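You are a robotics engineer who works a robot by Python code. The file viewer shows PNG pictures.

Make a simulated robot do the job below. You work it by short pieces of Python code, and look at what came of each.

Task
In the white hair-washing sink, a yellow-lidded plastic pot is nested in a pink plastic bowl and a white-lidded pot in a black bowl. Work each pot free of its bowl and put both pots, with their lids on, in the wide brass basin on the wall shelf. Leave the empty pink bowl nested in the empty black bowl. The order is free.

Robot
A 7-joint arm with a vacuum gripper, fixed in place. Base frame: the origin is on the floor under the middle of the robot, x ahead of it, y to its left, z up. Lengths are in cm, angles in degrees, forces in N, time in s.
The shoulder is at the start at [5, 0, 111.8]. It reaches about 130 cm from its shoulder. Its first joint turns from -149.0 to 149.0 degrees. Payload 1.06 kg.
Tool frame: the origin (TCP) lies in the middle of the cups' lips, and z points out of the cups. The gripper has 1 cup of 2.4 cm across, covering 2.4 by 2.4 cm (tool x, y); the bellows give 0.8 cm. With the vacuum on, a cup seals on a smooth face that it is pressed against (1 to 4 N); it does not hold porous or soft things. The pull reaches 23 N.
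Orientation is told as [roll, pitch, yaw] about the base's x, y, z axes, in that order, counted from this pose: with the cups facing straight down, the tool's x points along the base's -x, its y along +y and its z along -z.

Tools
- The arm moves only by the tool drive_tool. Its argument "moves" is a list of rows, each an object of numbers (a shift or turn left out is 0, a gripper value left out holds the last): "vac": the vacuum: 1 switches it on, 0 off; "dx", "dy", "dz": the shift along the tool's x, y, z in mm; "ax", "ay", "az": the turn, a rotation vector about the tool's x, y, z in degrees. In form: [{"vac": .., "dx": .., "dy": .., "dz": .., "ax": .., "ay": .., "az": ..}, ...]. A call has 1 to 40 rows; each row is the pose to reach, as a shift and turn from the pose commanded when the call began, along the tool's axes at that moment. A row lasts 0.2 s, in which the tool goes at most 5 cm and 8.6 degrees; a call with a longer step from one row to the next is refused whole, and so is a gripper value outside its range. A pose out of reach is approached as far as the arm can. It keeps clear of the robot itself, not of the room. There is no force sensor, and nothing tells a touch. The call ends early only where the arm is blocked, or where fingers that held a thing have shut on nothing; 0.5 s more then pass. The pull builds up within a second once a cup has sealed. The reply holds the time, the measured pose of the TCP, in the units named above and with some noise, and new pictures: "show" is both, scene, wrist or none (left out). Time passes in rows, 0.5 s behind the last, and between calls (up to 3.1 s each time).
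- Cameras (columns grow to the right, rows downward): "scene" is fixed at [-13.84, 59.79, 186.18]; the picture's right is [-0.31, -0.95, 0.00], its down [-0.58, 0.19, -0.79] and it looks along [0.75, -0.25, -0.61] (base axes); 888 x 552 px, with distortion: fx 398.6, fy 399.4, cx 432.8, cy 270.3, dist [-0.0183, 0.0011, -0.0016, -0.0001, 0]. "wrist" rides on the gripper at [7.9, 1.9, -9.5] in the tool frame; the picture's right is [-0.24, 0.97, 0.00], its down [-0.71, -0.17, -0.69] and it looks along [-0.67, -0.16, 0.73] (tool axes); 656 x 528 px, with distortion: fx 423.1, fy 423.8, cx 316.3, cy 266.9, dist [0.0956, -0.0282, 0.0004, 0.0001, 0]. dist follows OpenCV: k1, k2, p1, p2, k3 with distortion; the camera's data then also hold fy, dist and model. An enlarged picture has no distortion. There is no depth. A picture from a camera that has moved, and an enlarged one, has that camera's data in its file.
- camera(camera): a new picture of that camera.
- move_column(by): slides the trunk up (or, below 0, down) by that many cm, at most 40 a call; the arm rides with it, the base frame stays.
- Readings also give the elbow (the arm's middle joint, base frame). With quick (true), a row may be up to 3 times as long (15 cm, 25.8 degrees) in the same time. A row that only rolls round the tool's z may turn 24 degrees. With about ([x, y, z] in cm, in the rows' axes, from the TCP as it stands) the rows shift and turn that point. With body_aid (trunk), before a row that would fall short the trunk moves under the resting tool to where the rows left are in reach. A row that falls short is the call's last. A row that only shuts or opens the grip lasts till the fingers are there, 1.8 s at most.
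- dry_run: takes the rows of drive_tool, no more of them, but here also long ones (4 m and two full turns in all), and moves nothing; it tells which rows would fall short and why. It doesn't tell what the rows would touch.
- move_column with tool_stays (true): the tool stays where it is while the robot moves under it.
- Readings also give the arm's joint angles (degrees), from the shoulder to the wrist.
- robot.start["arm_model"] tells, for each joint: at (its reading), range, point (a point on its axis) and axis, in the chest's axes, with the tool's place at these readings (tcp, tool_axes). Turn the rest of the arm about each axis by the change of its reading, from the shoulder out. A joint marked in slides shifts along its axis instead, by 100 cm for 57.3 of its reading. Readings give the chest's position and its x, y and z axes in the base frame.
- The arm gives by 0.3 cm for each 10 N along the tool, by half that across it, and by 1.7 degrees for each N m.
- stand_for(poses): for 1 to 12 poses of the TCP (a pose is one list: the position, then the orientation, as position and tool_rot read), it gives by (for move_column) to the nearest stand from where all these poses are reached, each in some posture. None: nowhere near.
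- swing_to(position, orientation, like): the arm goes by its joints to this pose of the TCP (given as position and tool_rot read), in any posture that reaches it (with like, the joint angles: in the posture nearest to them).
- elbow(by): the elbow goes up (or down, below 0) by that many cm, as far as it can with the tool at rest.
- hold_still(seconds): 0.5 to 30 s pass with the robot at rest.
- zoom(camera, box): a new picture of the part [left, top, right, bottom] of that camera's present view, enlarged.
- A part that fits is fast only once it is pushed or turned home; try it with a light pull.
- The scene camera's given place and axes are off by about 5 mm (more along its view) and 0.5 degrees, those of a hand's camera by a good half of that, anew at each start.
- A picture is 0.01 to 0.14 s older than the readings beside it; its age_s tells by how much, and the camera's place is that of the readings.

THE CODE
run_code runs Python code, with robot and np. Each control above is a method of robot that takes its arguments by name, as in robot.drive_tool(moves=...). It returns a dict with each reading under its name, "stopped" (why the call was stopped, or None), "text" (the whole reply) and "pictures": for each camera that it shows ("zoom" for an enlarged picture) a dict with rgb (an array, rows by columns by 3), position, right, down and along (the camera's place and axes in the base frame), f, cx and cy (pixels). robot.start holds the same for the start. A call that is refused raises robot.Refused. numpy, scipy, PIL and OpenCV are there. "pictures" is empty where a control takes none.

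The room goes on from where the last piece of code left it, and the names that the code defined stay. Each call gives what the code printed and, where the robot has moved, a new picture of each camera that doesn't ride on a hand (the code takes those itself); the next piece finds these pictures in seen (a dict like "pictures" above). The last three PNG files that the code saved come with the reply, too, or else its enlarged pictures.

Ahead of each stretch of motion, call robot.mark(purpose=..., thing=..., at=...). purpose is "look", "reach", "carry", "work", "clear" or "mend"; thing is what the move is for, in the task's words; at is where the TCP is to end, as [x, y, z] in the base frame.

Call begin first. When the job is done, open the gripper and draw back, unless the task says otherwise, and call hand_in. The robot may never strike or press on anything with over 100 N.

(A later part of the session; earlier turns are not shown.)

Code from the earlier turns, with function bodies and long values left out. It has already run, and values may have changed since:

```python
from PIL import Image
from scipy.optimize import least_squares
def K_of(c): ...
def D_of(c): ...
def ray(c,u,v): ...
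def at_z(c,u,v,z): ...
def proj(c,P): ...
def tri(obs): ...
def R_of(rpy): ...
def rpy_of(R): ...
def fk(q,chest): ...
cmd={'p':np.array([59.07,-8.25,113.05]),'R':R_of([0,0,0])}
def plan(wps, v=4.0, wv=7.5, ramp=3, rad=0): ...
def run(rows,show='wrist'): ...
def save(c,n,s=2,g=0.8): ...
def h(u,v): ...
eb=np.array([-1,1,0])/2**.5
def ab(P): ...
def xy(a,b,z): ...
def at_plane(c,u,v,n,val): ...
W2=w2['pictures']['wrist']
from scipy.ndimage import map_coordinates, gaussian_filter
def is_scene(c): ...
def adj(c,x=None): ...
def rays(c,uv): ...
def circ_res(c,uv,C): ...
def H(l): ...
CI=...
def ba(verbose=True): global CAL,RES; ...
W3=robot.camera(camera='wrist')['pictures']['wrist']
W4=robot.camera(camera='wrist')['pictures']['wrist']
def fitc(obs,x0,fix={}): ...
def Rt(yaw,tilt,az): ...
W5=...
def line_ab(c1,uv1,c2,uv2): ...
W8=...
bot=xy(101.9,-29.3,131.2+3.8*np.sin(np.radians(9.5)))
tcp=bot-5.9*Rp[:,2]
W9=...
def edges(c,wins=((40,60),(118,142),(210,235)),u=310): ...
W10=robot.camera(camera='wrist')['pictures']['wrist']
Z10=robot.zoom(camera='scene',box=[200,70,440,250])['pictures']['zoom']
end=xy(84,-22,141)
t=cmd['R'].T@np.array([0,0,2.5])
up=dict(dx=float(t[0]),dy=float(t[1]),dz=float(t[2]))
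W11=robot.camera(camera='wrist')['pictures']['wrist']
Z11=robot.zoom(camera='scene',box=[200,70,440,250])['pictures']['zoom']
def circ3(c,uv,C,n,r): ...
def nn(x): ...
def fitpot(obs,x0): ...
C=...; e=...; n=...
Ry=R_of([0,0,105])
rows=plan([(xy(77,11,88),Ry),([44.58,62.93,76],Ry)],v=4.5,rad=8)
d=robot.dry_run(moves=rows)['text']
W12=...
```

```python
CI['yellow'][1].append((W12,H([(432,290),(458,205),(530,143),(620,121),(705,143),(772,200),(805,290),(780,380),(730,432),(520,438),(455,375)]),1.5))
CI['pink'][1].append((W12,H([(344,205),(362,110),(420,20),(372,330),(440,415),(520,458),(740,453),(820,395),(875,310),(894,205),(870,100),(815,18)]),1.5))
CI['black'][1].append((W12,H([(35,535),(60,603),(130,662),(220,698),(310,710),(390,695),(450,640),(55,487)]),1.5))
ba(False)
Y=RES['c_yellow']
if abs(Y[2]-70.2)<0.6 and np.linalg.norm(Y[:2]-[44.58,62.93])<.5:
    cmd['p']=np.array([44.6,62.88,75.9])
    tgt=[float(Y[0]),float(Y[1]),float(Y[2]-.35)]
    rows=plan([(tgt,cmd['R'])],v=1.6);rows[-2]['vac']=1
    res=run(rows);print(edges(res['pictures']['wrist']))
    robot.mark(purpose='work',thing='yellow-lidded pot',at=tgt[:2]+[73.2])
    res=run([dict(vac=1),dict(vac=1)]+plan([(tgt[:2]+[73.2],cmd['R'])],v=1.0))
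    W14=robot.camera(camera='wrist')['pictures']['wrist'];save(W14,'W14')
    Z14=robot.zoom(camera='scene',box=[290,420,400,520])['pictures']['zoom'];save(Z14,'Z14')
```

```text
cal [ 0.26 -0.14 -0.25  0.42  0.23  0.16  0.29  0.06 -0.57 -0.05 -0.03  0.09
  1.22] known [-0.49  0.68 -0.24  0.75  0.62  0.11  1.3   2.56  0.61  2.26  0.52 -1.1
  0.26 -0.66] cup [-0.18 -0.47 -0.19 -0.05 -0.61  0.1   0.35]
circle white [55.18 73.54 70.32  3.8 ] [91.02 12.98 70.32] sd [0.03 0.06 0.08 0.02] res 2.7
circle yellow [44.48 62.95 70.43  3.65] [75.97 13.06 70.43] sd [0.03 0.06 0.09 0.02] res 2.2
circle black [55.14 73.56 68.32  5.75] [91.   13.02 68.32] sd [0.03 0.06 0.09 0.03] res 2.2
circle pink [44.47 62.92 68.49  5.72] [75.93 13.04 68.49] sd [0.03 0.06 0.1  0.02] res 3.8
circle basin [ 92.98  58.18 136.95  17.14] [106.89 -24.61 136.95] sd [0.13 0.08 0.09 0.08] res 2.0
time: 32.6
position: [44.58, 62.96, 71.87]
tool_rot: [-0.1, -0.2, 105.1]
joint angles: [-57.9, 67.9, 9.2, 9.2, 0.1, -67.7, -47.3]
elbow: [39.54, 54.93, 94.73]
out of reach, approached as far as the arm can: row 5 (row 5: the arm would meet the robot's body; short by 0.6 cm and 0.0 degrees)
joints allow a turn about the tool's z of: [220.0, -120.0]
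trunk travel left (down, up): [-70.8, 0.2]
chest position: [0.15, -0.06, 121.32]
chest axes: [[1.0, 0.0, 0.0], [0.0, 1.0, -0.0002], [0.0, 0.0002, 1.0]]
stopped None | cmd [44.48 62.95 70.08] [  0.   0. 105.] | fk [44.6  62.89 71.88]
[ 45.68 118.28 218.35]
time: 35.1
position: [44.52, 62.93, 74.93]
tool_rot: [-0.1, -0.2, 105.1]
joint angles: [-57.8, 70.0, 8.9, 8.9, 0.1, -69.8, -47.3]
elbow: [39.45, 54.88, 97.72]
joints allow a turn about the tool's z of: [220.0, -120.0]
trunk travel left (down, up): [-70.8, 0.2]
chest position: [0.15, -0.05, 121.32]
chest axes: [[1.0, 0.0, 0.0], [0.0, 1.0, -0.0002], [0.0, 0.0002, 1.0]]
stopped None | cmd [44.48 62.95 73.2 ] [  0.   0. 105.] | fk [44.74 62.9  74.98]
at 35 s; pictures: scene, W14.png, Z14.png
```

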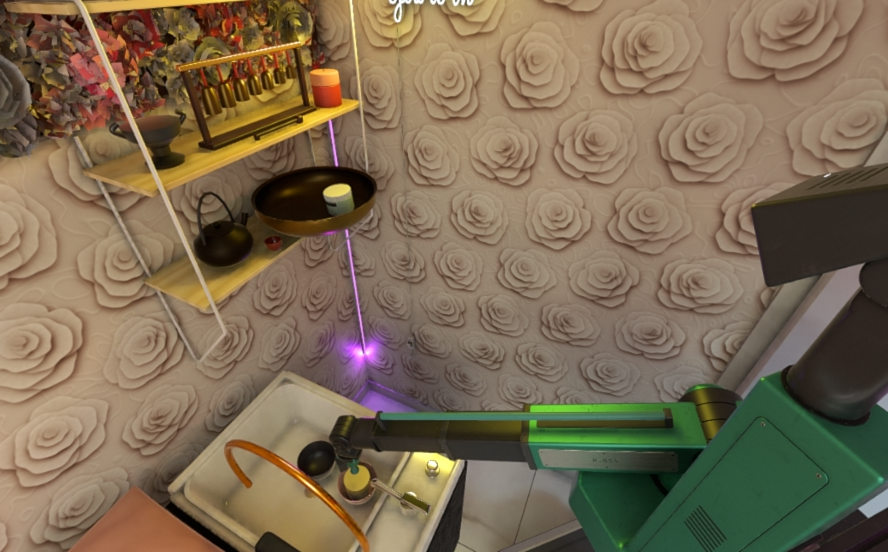

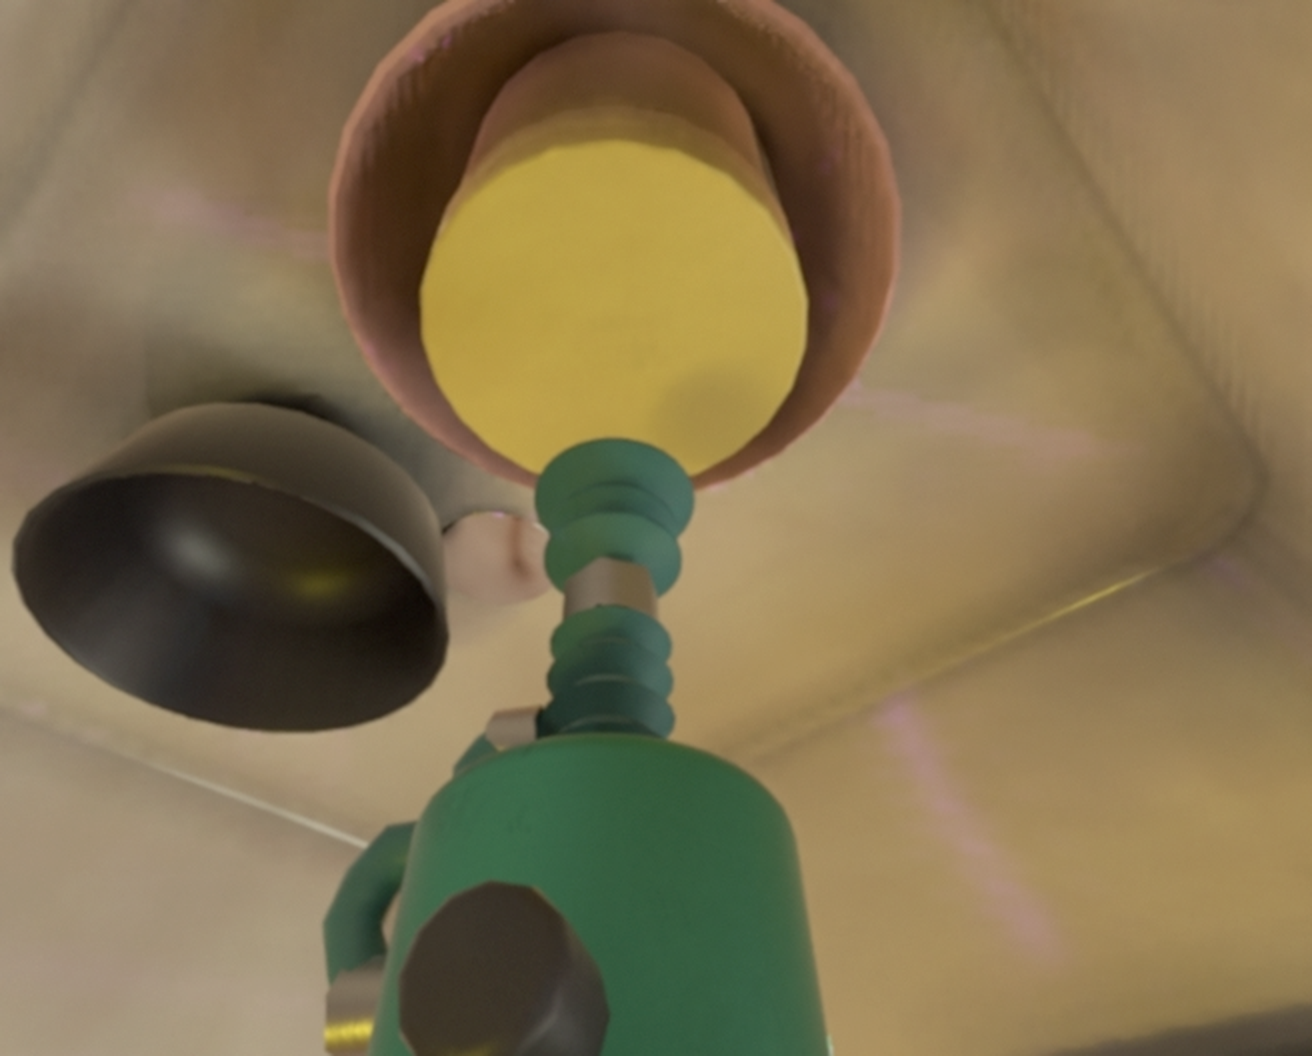

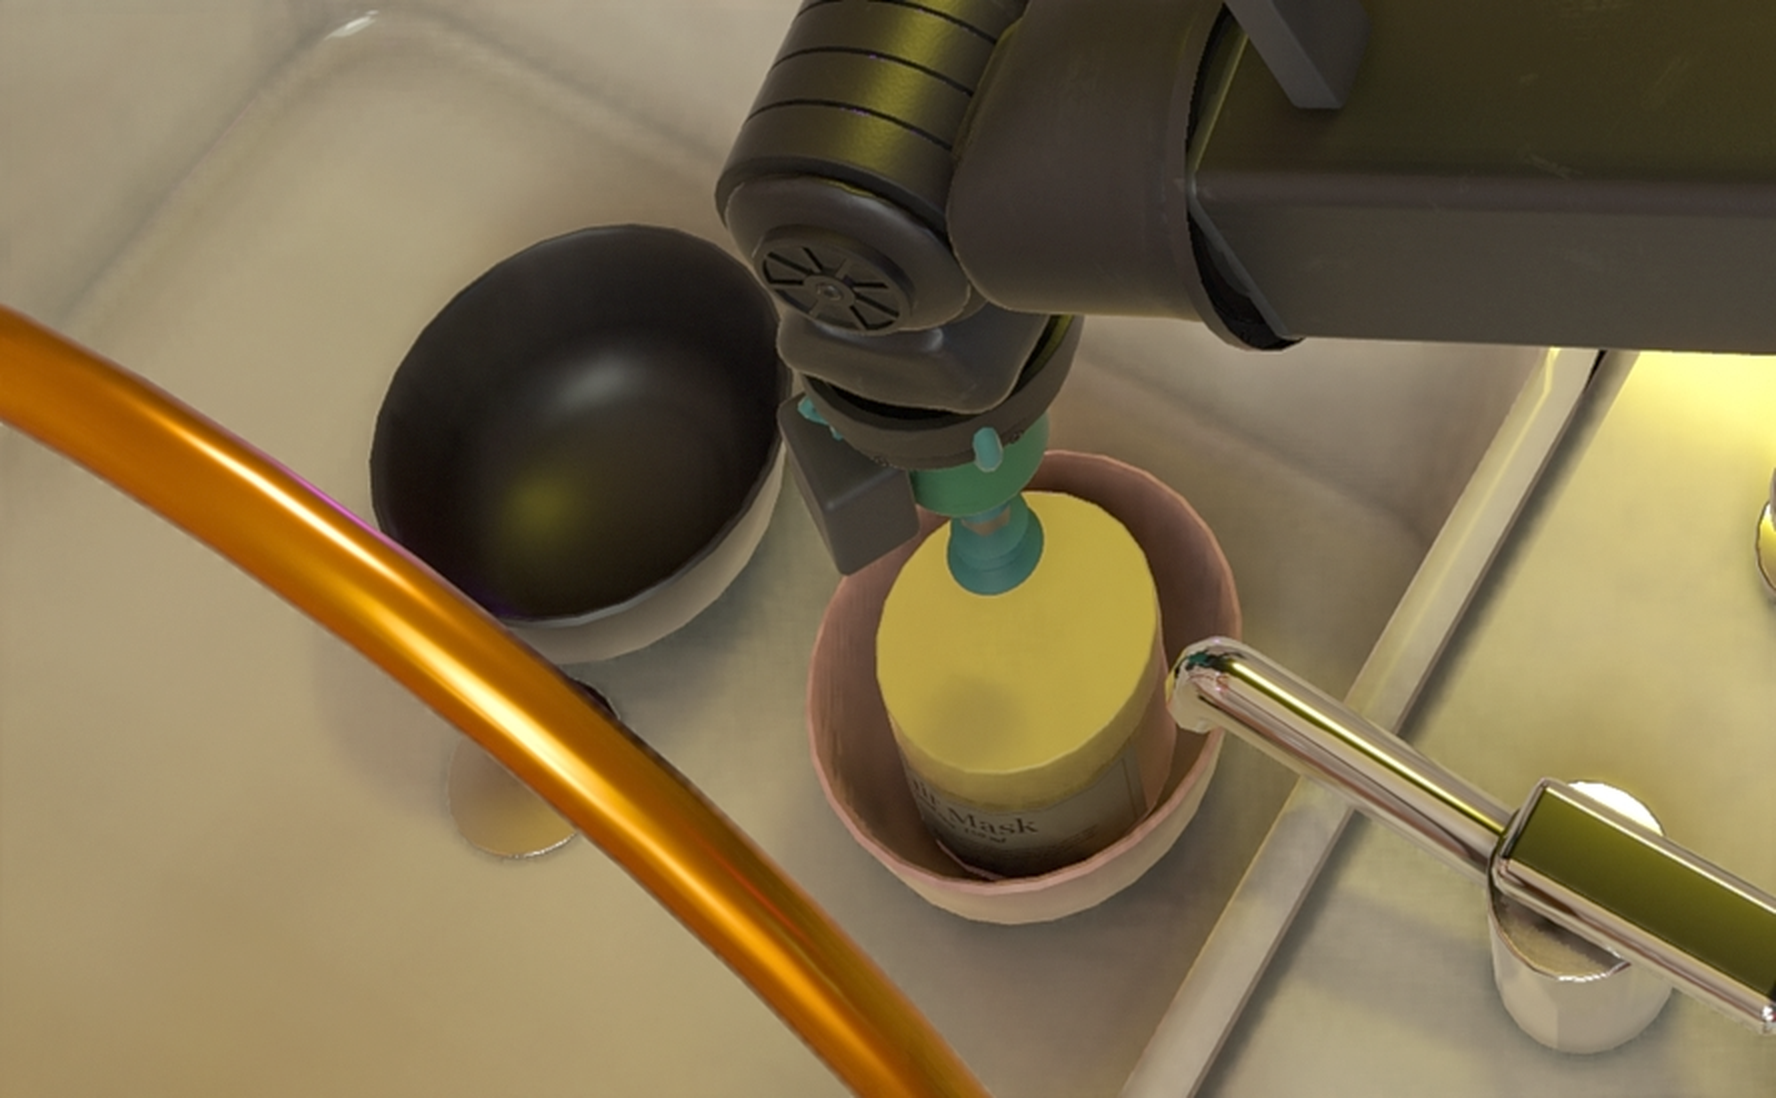

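```python
def go(rows,show='wrist'):
    d=robot.dry_run(moves=rows)['text']
    if 'every row' not in d: raise Exception(d)
    res=run(rows,show)
    if res['stopped'] or 'out of reach' in res['text']: raise Exception('fell short')
    return res
cmd['p']=np.array([44.55,62.92,74.95])
robot.mark(purpose='reach',thing='yellow-lidded pot',at=tgt)
res=robot.move_column(by=-3.5);print(res['text'])
cmd['p']=cmd['p']+[0,0,res['chest position'][2]-121.32];print(cmd['p'])
assert abs(cmd['p'][2]-res['position'][2])<.3
res=go(plan([(tgt,cmd['R'])],v=.9,ramp=2));print(edges(res['pictures']['wrist']))
W14=robot.camera(camera='wrist')['pictures']['wrist'];save(W14,'W14',s=1);print(edges(W14))
```

```text
time: 36.0
position: [44.43, 62.93, 71.5]
tool_rot: [-0.1, -0.2, 105.1]
joint angles: [-57.9, 70.0, 8.9, 8.9, 0.1, -69.8, -47.3]
elbow: [39.77, 55.2, 94.03]
trunk travel left (down, up): [-67.3, 3.7]
chest position: [-0.0, 0.16, 117.83]
chest axes: [[1.0, 0.0, 0.0], [0.0, 1.0, -0.0001], [0.0, 0.0001, 1.0]]
[44.55 62.92 71.46]
time: 36.9
position: [44.45, 63.04, 70.37]
tool_rot: [-0.1, -0.2, 105.1]
joint angles: [-57.9, 69.2, 9.0, 9.0, 0.1, -69.0, -47.3]
elbow: [39.53, 54.89, 93.13]
joints allow a turn about the tool's z of: [220.0, -120.0]
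trunk travel left (down, up): [-67.3, 3.7]
chest position: [-0.02, 0.11, 117.88]
chest axes: [[1.0, 0.0, 0.0003], [0.0, 1.0, 0.0003], [-0.0003, -0.0003, 1.0]]
stopped None | cmd [44.48 62.95 70.08] [  0.   0. 105.] | fk [44.43 63.07 70.38]
[ 50.89 136.43 217.97]
[ 50.93 136.45 217.96]
at 37 s; pictures: scene, W14.png
```

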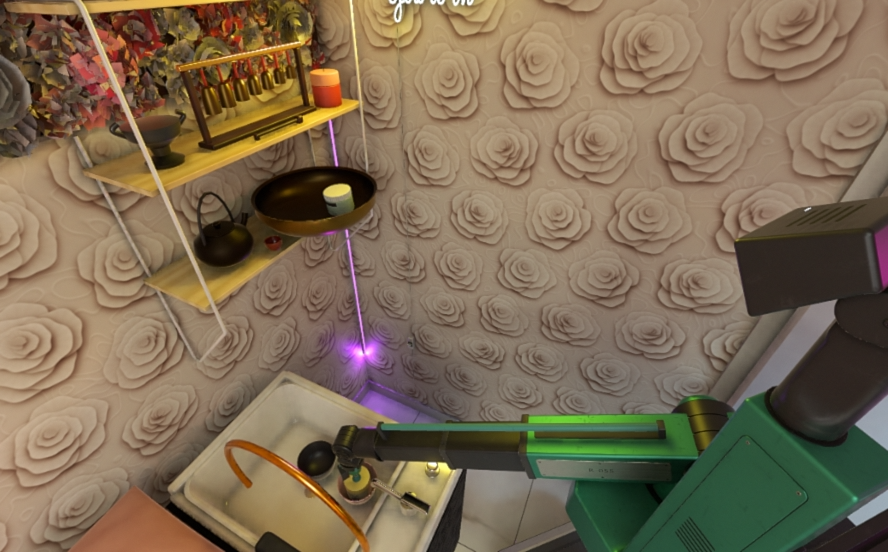

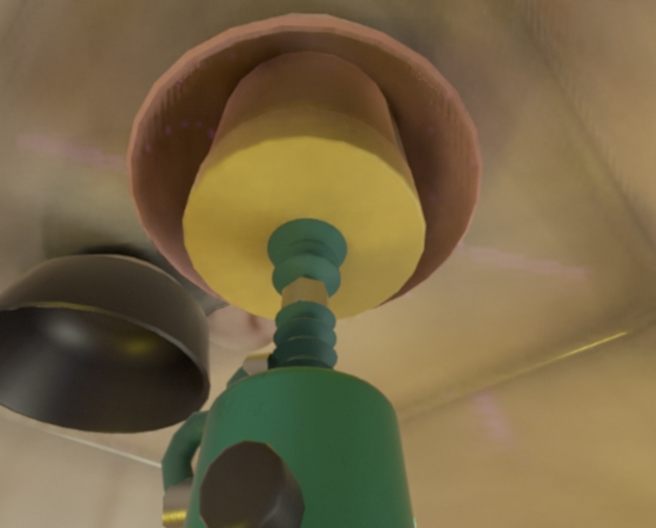

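```python
robot.mark(purpose='work',thing='yellow-lidded pot',at=tgt[:2]+[73.4])
res=go([dict(vac=1)]+plan([(tgt[:2]+[73.4],cmd['R'])],v=1.0))
W15=robot.camera(camera='wrist')['pictures']['wrist'];save(W15,'W15')
Z15=robot.zoom(camera='scene',box=[290,420,400,520])['pictures']['zoom'];save(Z15,'Z15')
```

```text
time: 38.6
position: [44.47, 63.05, 73.33]
tool_rot: [-0.1, -0.2, 105.1]
joint angles: [-57.9, 71.2, 8.7, 8.7, 0.1, -71.0, -47.2]
elbow: [39.43, 54.71, 96.06]
joints allow a turn about the tool's z of: [220.0, -120.0]
trunk travel left (down, up): [-67.3, 3.7]
chest position: [0.01, 0.17, 117.86]
chest axes: [[1.0, 0.0, 0.0], [0.0, 1.0, -0.0002], [0.0, 0.0002, 1.0]]
stopped None | cmd [44.48 62.95 73.4 ] [  0.   0. 105.] | fk [44.44 63.09 73.31]
at 39 s; pictures: scene, W15.png, Z15.png
```

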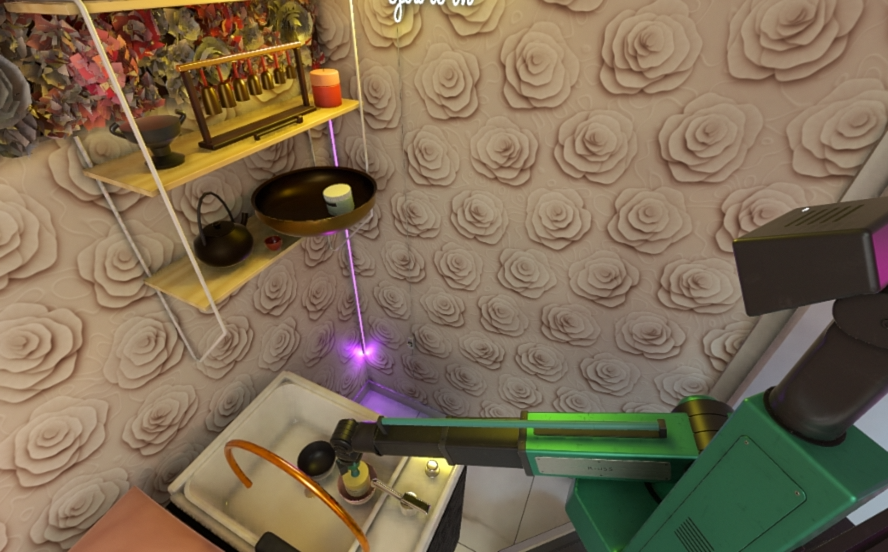

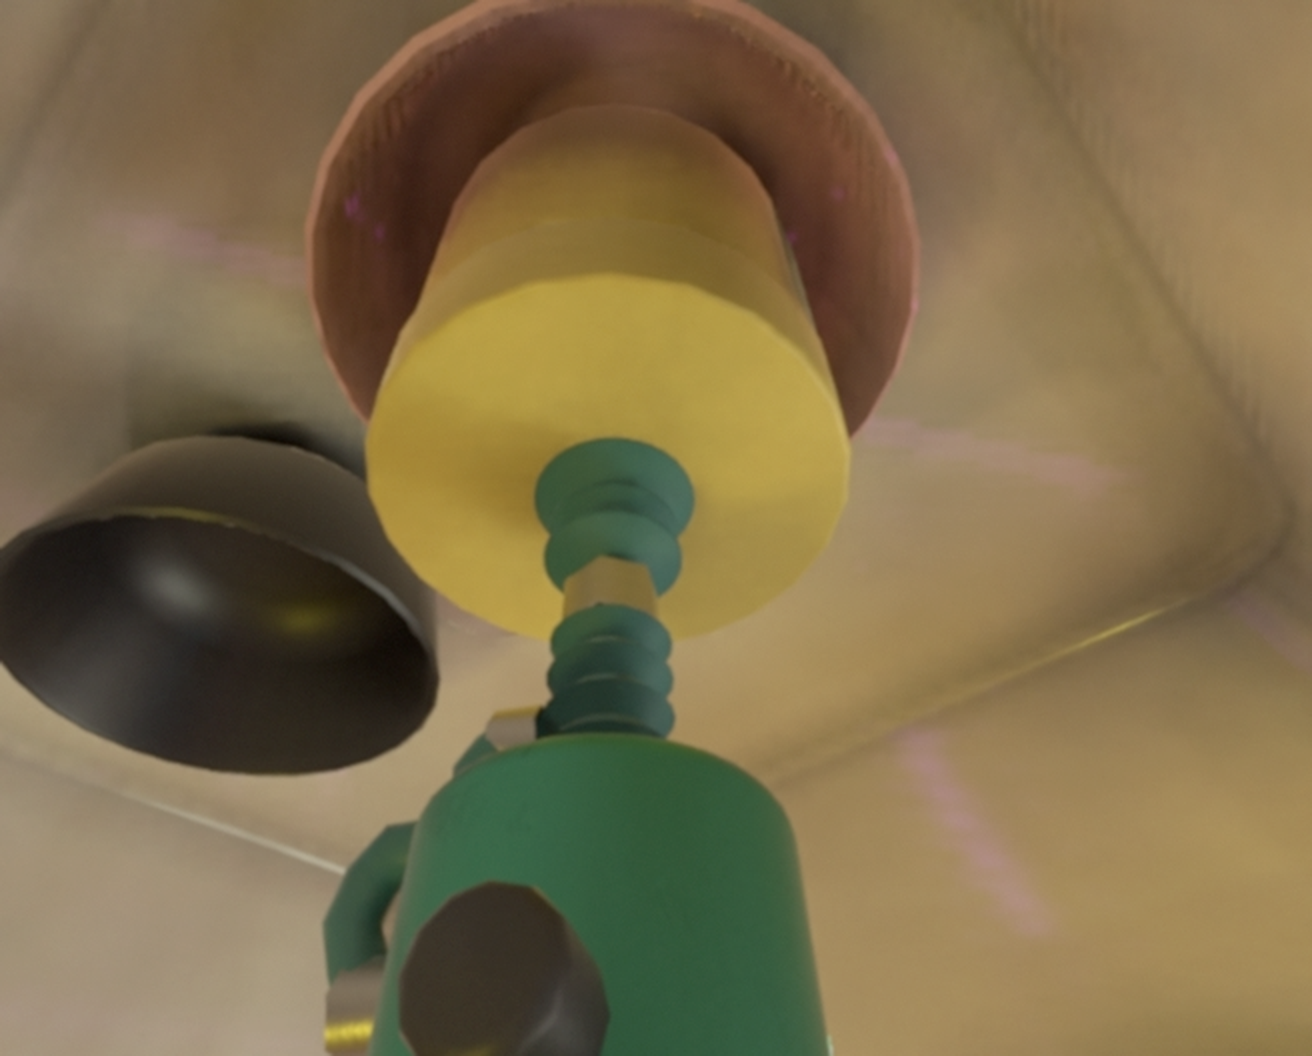

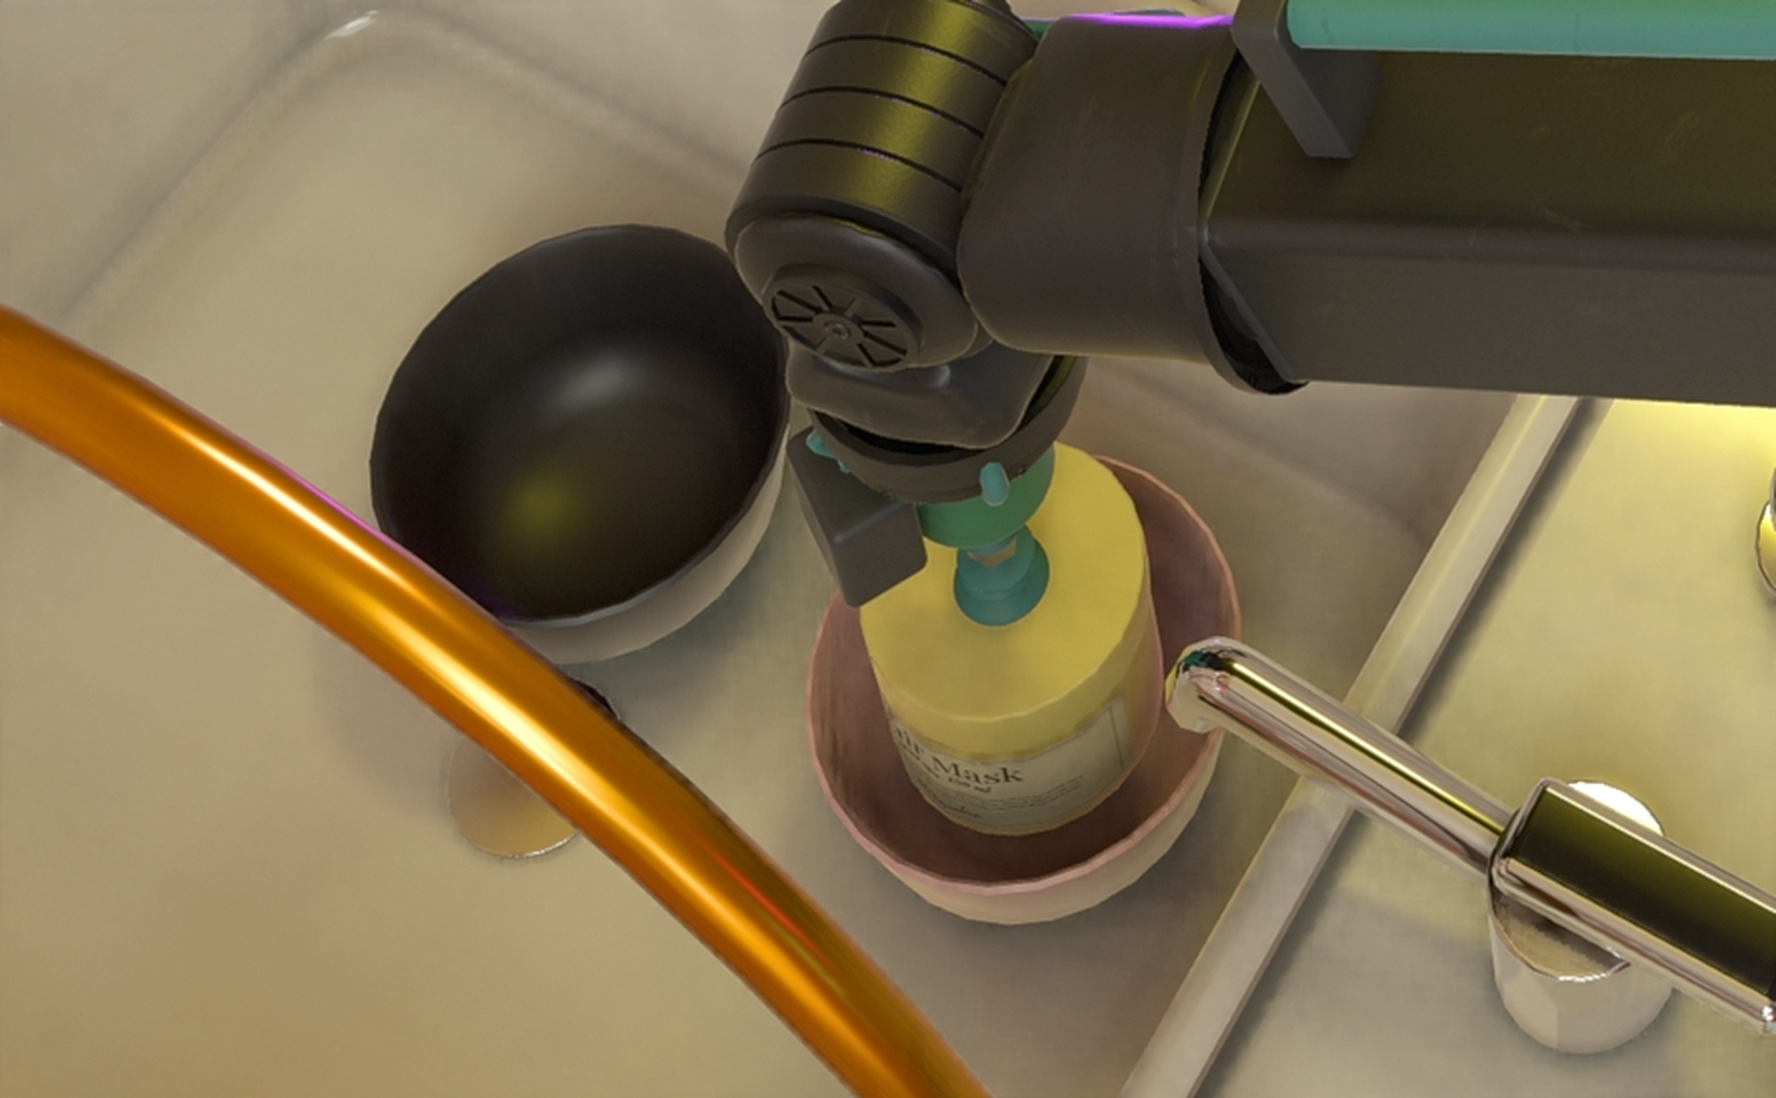

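```python
pb,e=fitc([(Z15,H([(910,785),(945,820),(1000,836),(1060,826),(1115,790),(1150,735),(1163,680)])),(W15,H([(478,163),(540,120),(615,104),(700,122),(765,183)]))],[44.5,63,67.4,3.6])
hy=73.33-pb[2];print(pb,e,hy)
assert 5.5<hy<6.4
cmd['p']=np.array([44.46,63.05,73.33])
Rq=Rt(52,9.5,54)
bot=xy(101.9,-19.7,130.85+pb[3]*np.sin(np.radians(9.5)))
tcp=bot-hy*Rq[:,2];print('tcp',ab(tcp),'wrist',ab(tcp-19.3*Rq[:,2]))
robot.mark(purpose='carry',thing='yellow-lidded pot',at=[float(v) for v in tcp-[0,0,.3]])
rows=plan([(xy(76.3,13,86),cmd['R']),(xy(80.5,-15,146),Rt(52,12,45)),(xy(96.3,-19.3,146.3),Rq),(tcp+[0,0,2.6],Rq),(tcp+[0,0,.8],Rq)],v=4,rad=[7,8,4,2],ramp=4)
print(len(rows))
res=go(rows)
W16=robot.camera(camera='wrist')['pictures']['wrist'];save(W16,'W16',g=.6);print(edges(W16))
Z16=robot.zoom(camera='scene',box=[200,70,440,250])['pictures']['zoom'];save(Z16,'Z16',g=.6)
Z17=robot.zoom(camera='scene',box=[290,420,400,520])['pictures']['zoom'];save(Z17,'Z17')
```

```text
[44.51 63.11 66.66  3.63] 0.7162490373317961 6.6660052700762265
Traceback (most recent call last):
  File "code25", line 4, in <module>
    assert 5.5<hy<6.4
           ^^^^^^^^^^
AssertionError
at 39 s; pictures: none, as the robot has not moved
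```

```python
pl,e=fitc([(Z15,H([(862,620),(890,685),(950,719),(1020,714),(1085,675),(1130,610),(1144,540),(1120,480)])),(W15,H([(366,455),(390,380),(450,318),(525,284),(612,273),(700,286),(775,324),(830,388),(850,465),(815,565),(740,622),(415,572)]))],[44.5,63,73.3,3.65])
print(pl,e,pl[2]-pb[2]);hy=(hy+pl[2]-pb[2])/2
assert 6.3<hy<7
cmd['p']=np.array([44.46,63.05,73.33])
Rq=Rt(52,9.5,54)
bot=xy(102.0,-19.7,130.85+pb[3]*np.sin(np.radians(9.5)))
tcp=bot-hy*Rq[:,2];print('tcp',ab(tcp),'wrist',ab(tcp-19.3*Rq[:,2]))
robot.mark(purpose='carry',thing='yellow-lidded pot',at=[float(v) for v in tcp-[0,0,.3]])
rows=plan([(xy(76.3,13,86),cmd['R']),(xy(80.5,-15,146.6),Rt(52,12,45)),(xy(96.3,-19.3,147),Rq),(tcp+[0,0,2.6],Rq),(tcp+[0,0,.8],Rq)],v=4,rad=[7,8,4,2],ramp=4)
print(len(rows))
res=go(rows)
W16=robot.camera(camera='wrist')['pictures']['wrist'];save(W16,'W16',g=.6);print(edges(W16))
Z16=robot.zoom(camera='scene',box=[200,70,440,250])['pictures']['zoom'];save(Z16,'Z16',g=.6)
Z17=robot.zoom(camera='scene',box=[290,420,400,520])['pictures']['zoom'];save(Z17,'Z17')
```

```text
[44.53 63.02 73.24  3.65] 1.5441280898922654 6.572854974190477
tcp [100.92 -19.87 137.98] wrist [ 97.77 -20.37 157.01]
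30
time: 45.2
position: [85.42, 57.19, 138.8]
tool_rot: [0.2, -9.7, 52.2]
joint angles: [-34.8, 112.7, 15.9, 15.9, 3.2, -103.5, -16.4]
elbow: [75.97, 49.14, 153.99]
joints allow a turn about the tool's z of: [180.0, -150.0]
trunk travel left (down, up): [-67.3, 3.7]
chest position: [0.02, 0.16, 117.86]
chest axes: [[1.0, 0.0, -0.0001], [0.0, 1.0, -0.0001], [0.0001, 0.0001, 1.0]]
stopped None | cmd [ 85.41  57.31 138.78] [ 0.33 -9.49 51.97] | fk [ 85.35  57.28 138.78]
[ 50.7  135.3  216.79]
at 45 s; pictures: scene, W16.png, Z16.png, Z17.png
```

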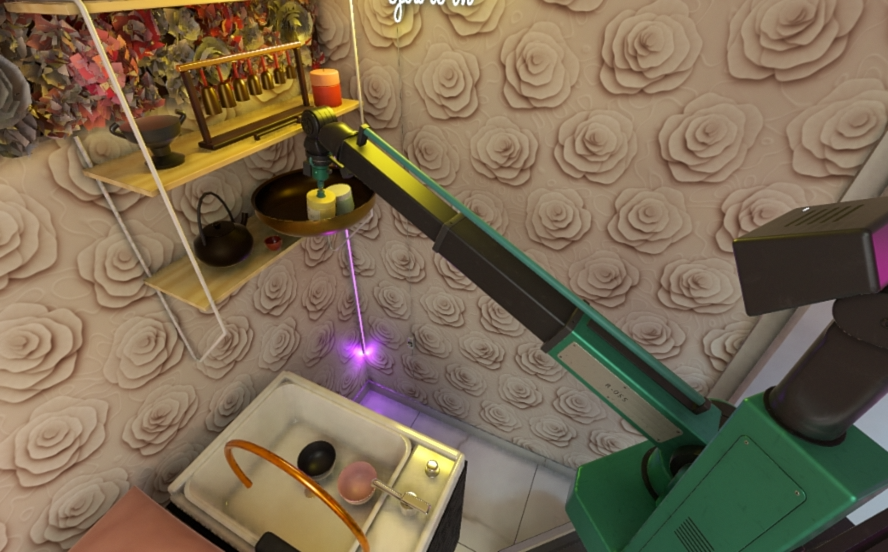

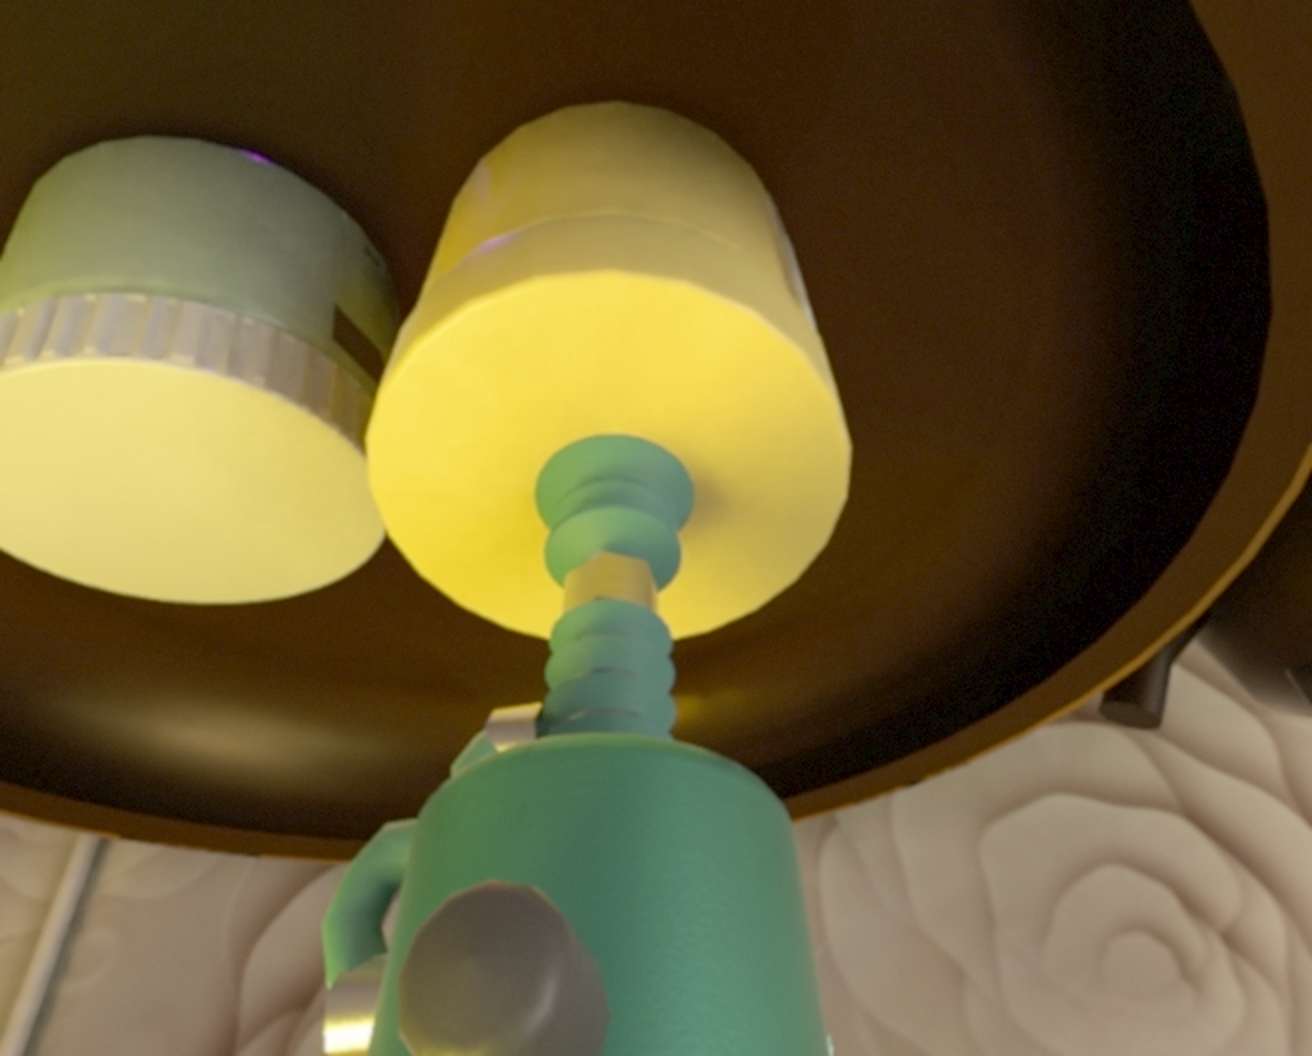

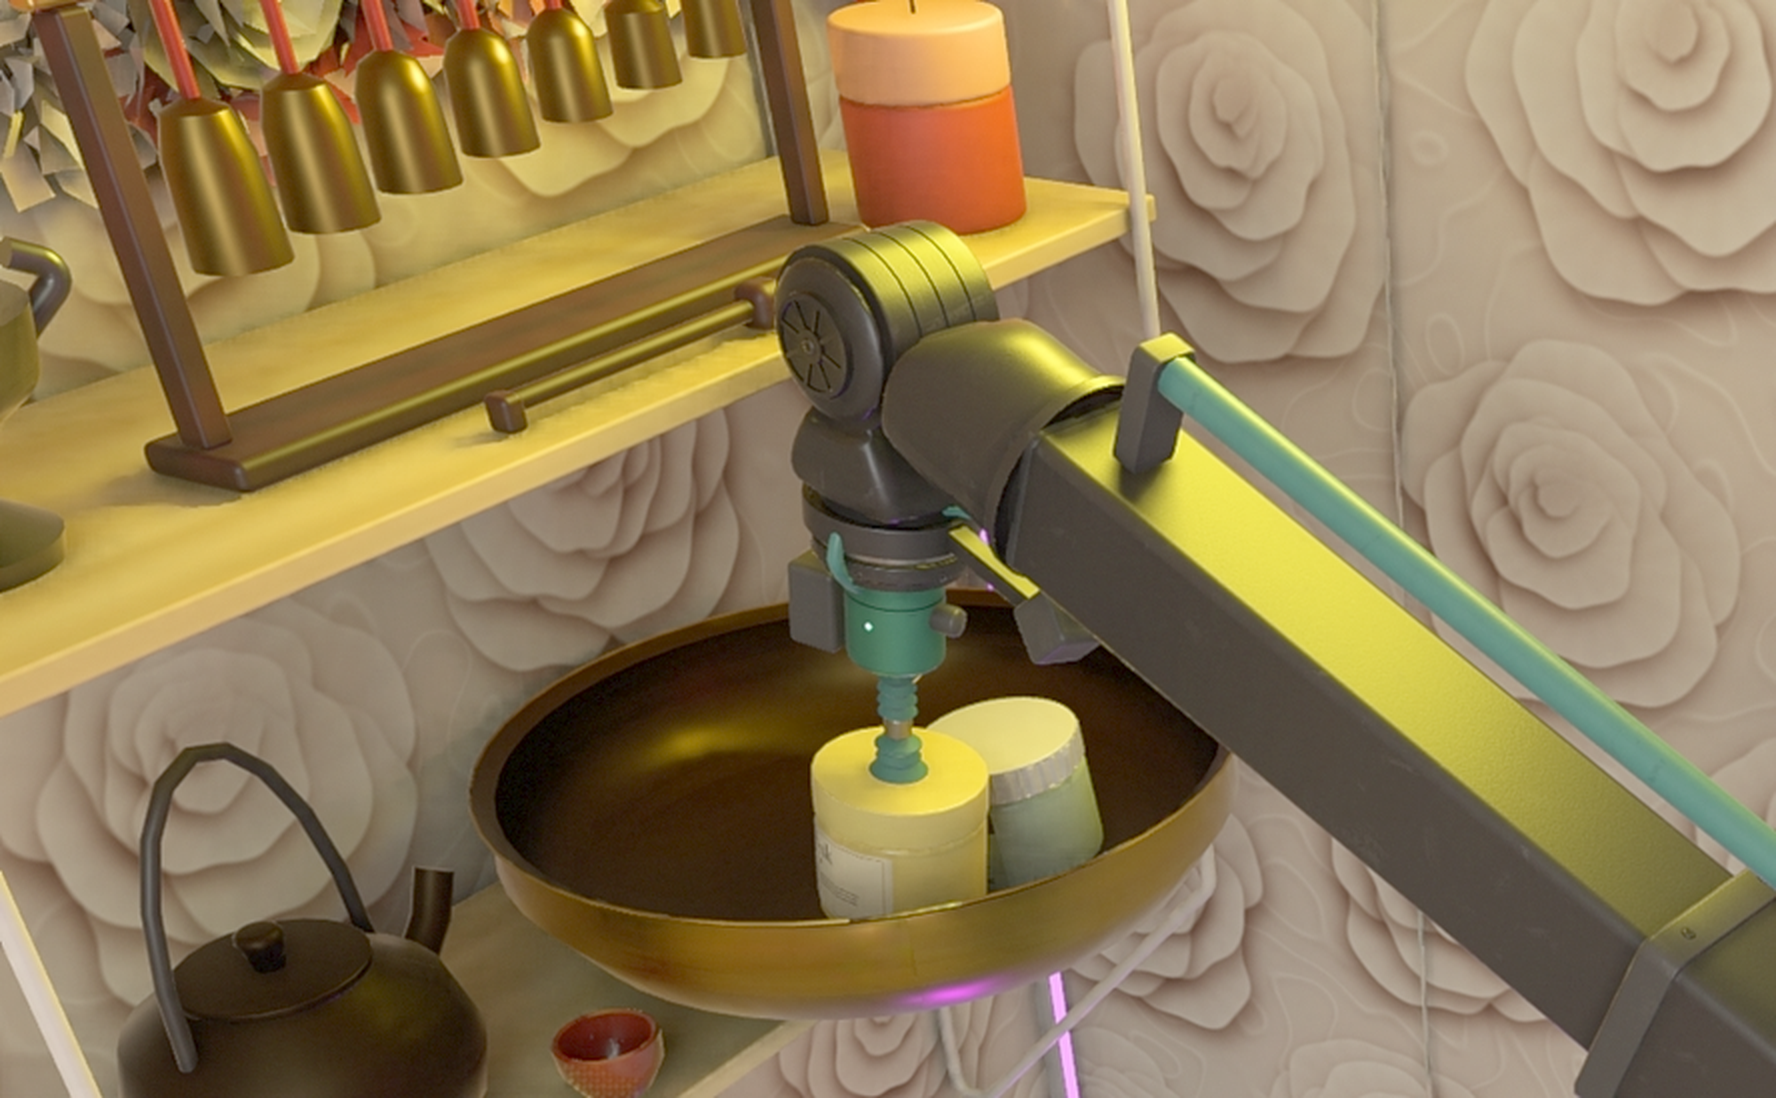

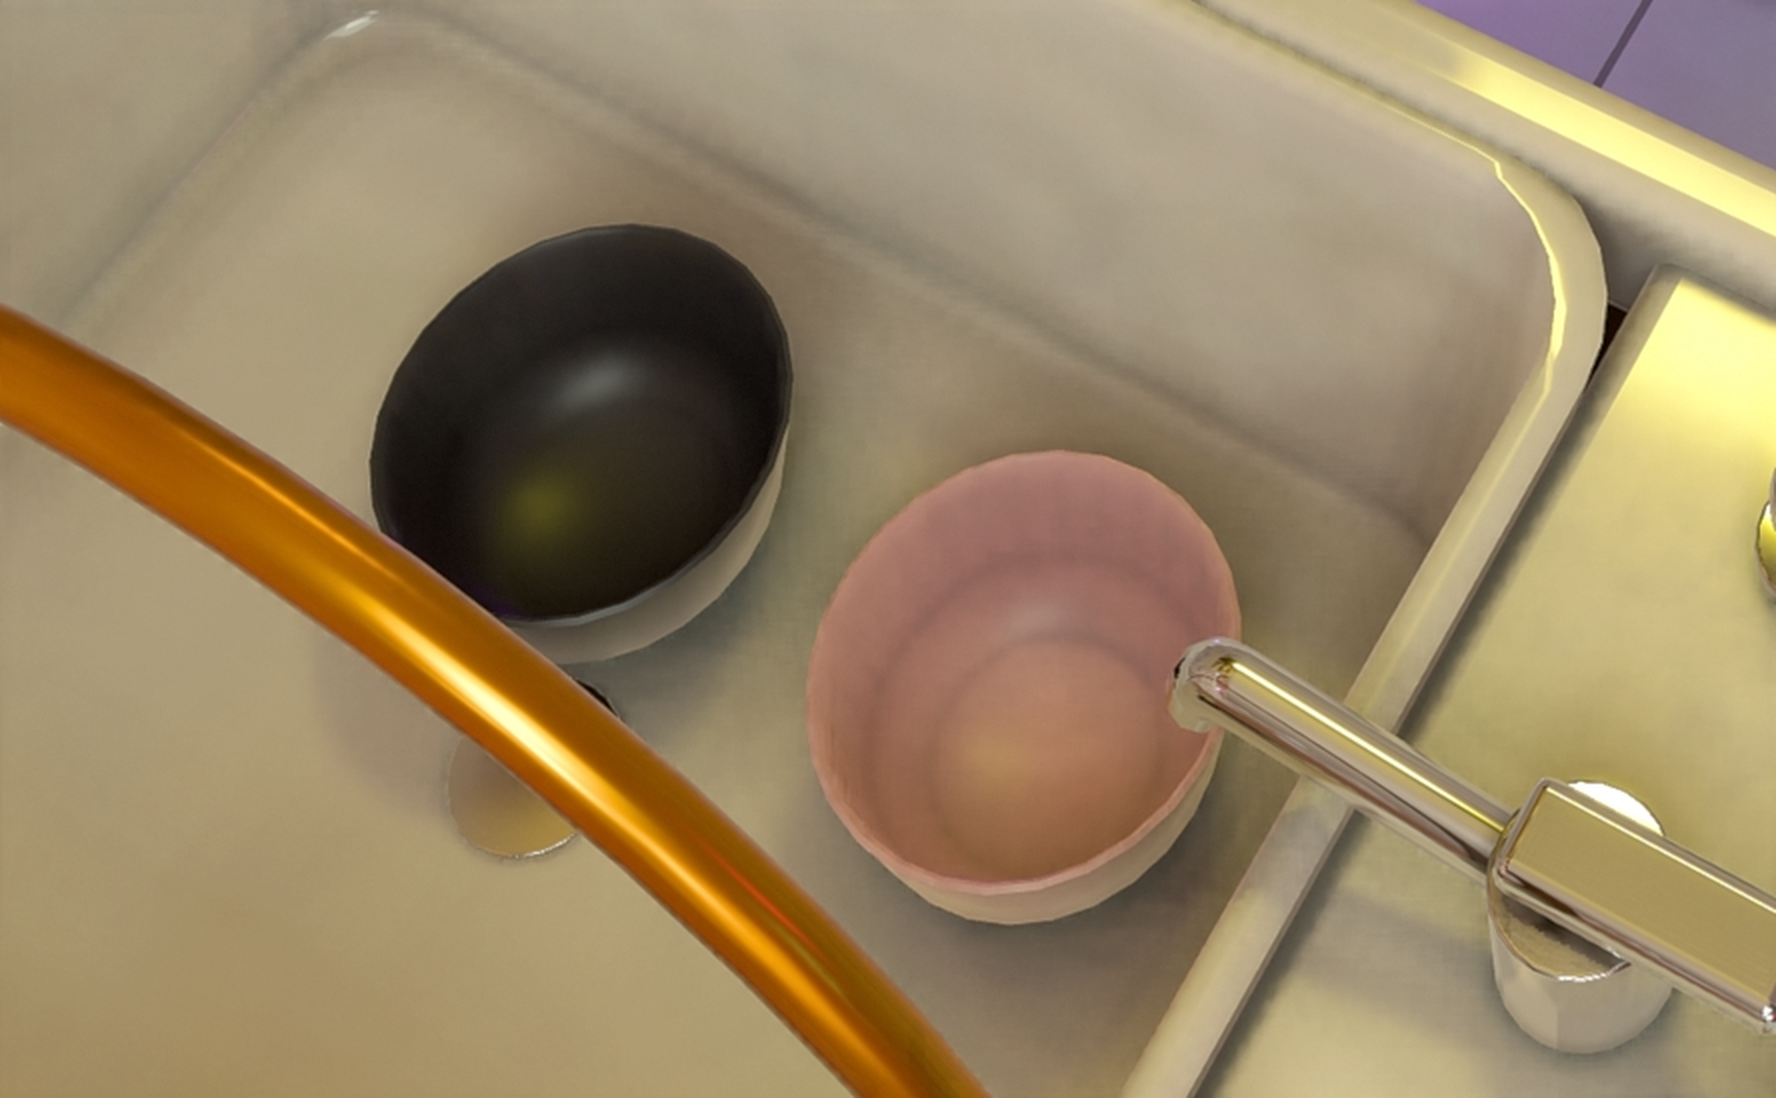

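```python
res=go(plan([(cmd['p']-[0,0,1.1]+.15*eb,cmd['R'])],v=.6,ramp=2))
W18=robot.camera(camera='wrist')['pictures']['wrist'];save(W18,'W18',s=1,g=.6);print(edges(W18))
Z18=robot.zoom(camera='scene',box=[200,70,440,250])['pictures']['zoom'];save(Z18,'Z18',s=1,g=.6)
Image.fromarray(np.clip(128+2*(Z18['rgb'].astype(int)-Z16['rgb']),0,255).astype(np.uint8)).save('diff.png')
Pk=RES['c_pink']
print('pink floor',fitc([(Z17,H([(932,760),(945,705),(990,657),(1060,637),(1120,657),(1152,700),(1160,745),(945,820),(975,855)]))],[Pk[0],Pk[1],63,3],{1:Pk[1],0:Pk[0]}))
z17=adj(Z17)
for uv in [(1130,1085),(1350,700),(1545,380),(1550,260),(1495,165),(1250,30)]:print('inner rim',ab(at_z(z17,*h(*uv),77)))
for uv in [(1420,535),(1200,415),(800,210),(400,20),(100,290)]:print('floor edge',ab(at_z(z17,*h(*uv),63)))
for uv in [(1172,685),(1222,638),(1200,660),(1190,728),(1245,650),(1225,722),(1500,822),(1485,880)]:print('spout',[ab(at_z(z17,*h(*uv),zz)) for zz in (79,80.5)])
```

```text
time: 46.5
position: [85.35, 57.27, 137.82]
tool_rot: [0.2, -9.7, 52.2]
joint angles: [-34.9, 112.1, 15.8, 15.8, 3.2, -102.9, -16.3]
elbow: [75.79, 49.33, 152.96]
joints allow a turn about the tool's z of: [180.0, -150.0]
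trunk travel left (down, up): [-67.3, 3.7]
chest position: [0.02, 0.16, 117.86]
chest axes: [[1.0, 0.0, -0.0001], [0.0, 1.0, -0.0001], [0.0001, 0.0001, 1.0]]
stopped None | cmd [ 85.31  57.42 137.68] [ 0.33 -9.49 51.97] | fk [ 85.32  57.47 137.64]
[ 50.92 135.3  216.79]
pink floor (array([44.47, 62.92, 63.37,  3.1 ]), np.float64(2.6079999163560705))
inner rim [65.12 22.67 77.  ]
inner rim [65.09 13.06 77.  ]
inner rim [64.78  3.85 77.  ]
inner rim [66.29  0.92 77.  ]
inner rim [68.98 -0.78 77.  ]
inner rim [77.18 -1.23 77.  ]
floor edge [69.91  3.26 63.  ]
floor edge [77.5   3.12 63.  ]
floor edge [91.97  3.19 63.  ]
floor edge [107.28   3.67  63.  ]
floor edge [109.24  14.62  63.  ]
spout [array([68.55, 15.39, 79.  ]), array([68.05, 15.91, 80.5 ])]
spout [array([68.08, 13.91, 79.  ]), array([67.58, 14.44, 80.5 ])]
spout [array([68.27, 14.59, 79.  ]), array([67.77, 15.12, 80.5 ])]
spout [array([67.61, 16.05, 79.  ]), array([67.11, 16.55, 80.5 ])]
spout [array([67.42, 13.9 , 79.  ]), array([66.92, 14.43, 80.5 ])]
spout [array([66.93, 15.55, 79.  ]), array([66.44, 16.06, 80.5 ])]
spout [array([59.83, 14.57, 79.  ]), array([59.45, 15.1 , 80.5 ])]
spout [array([59.5 , 15.85, 79.  ]), array([59.12, 16.35, 80.5 ])]
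at 46 s; pictures: scene, W18.png, Z18.png, diff.png
```

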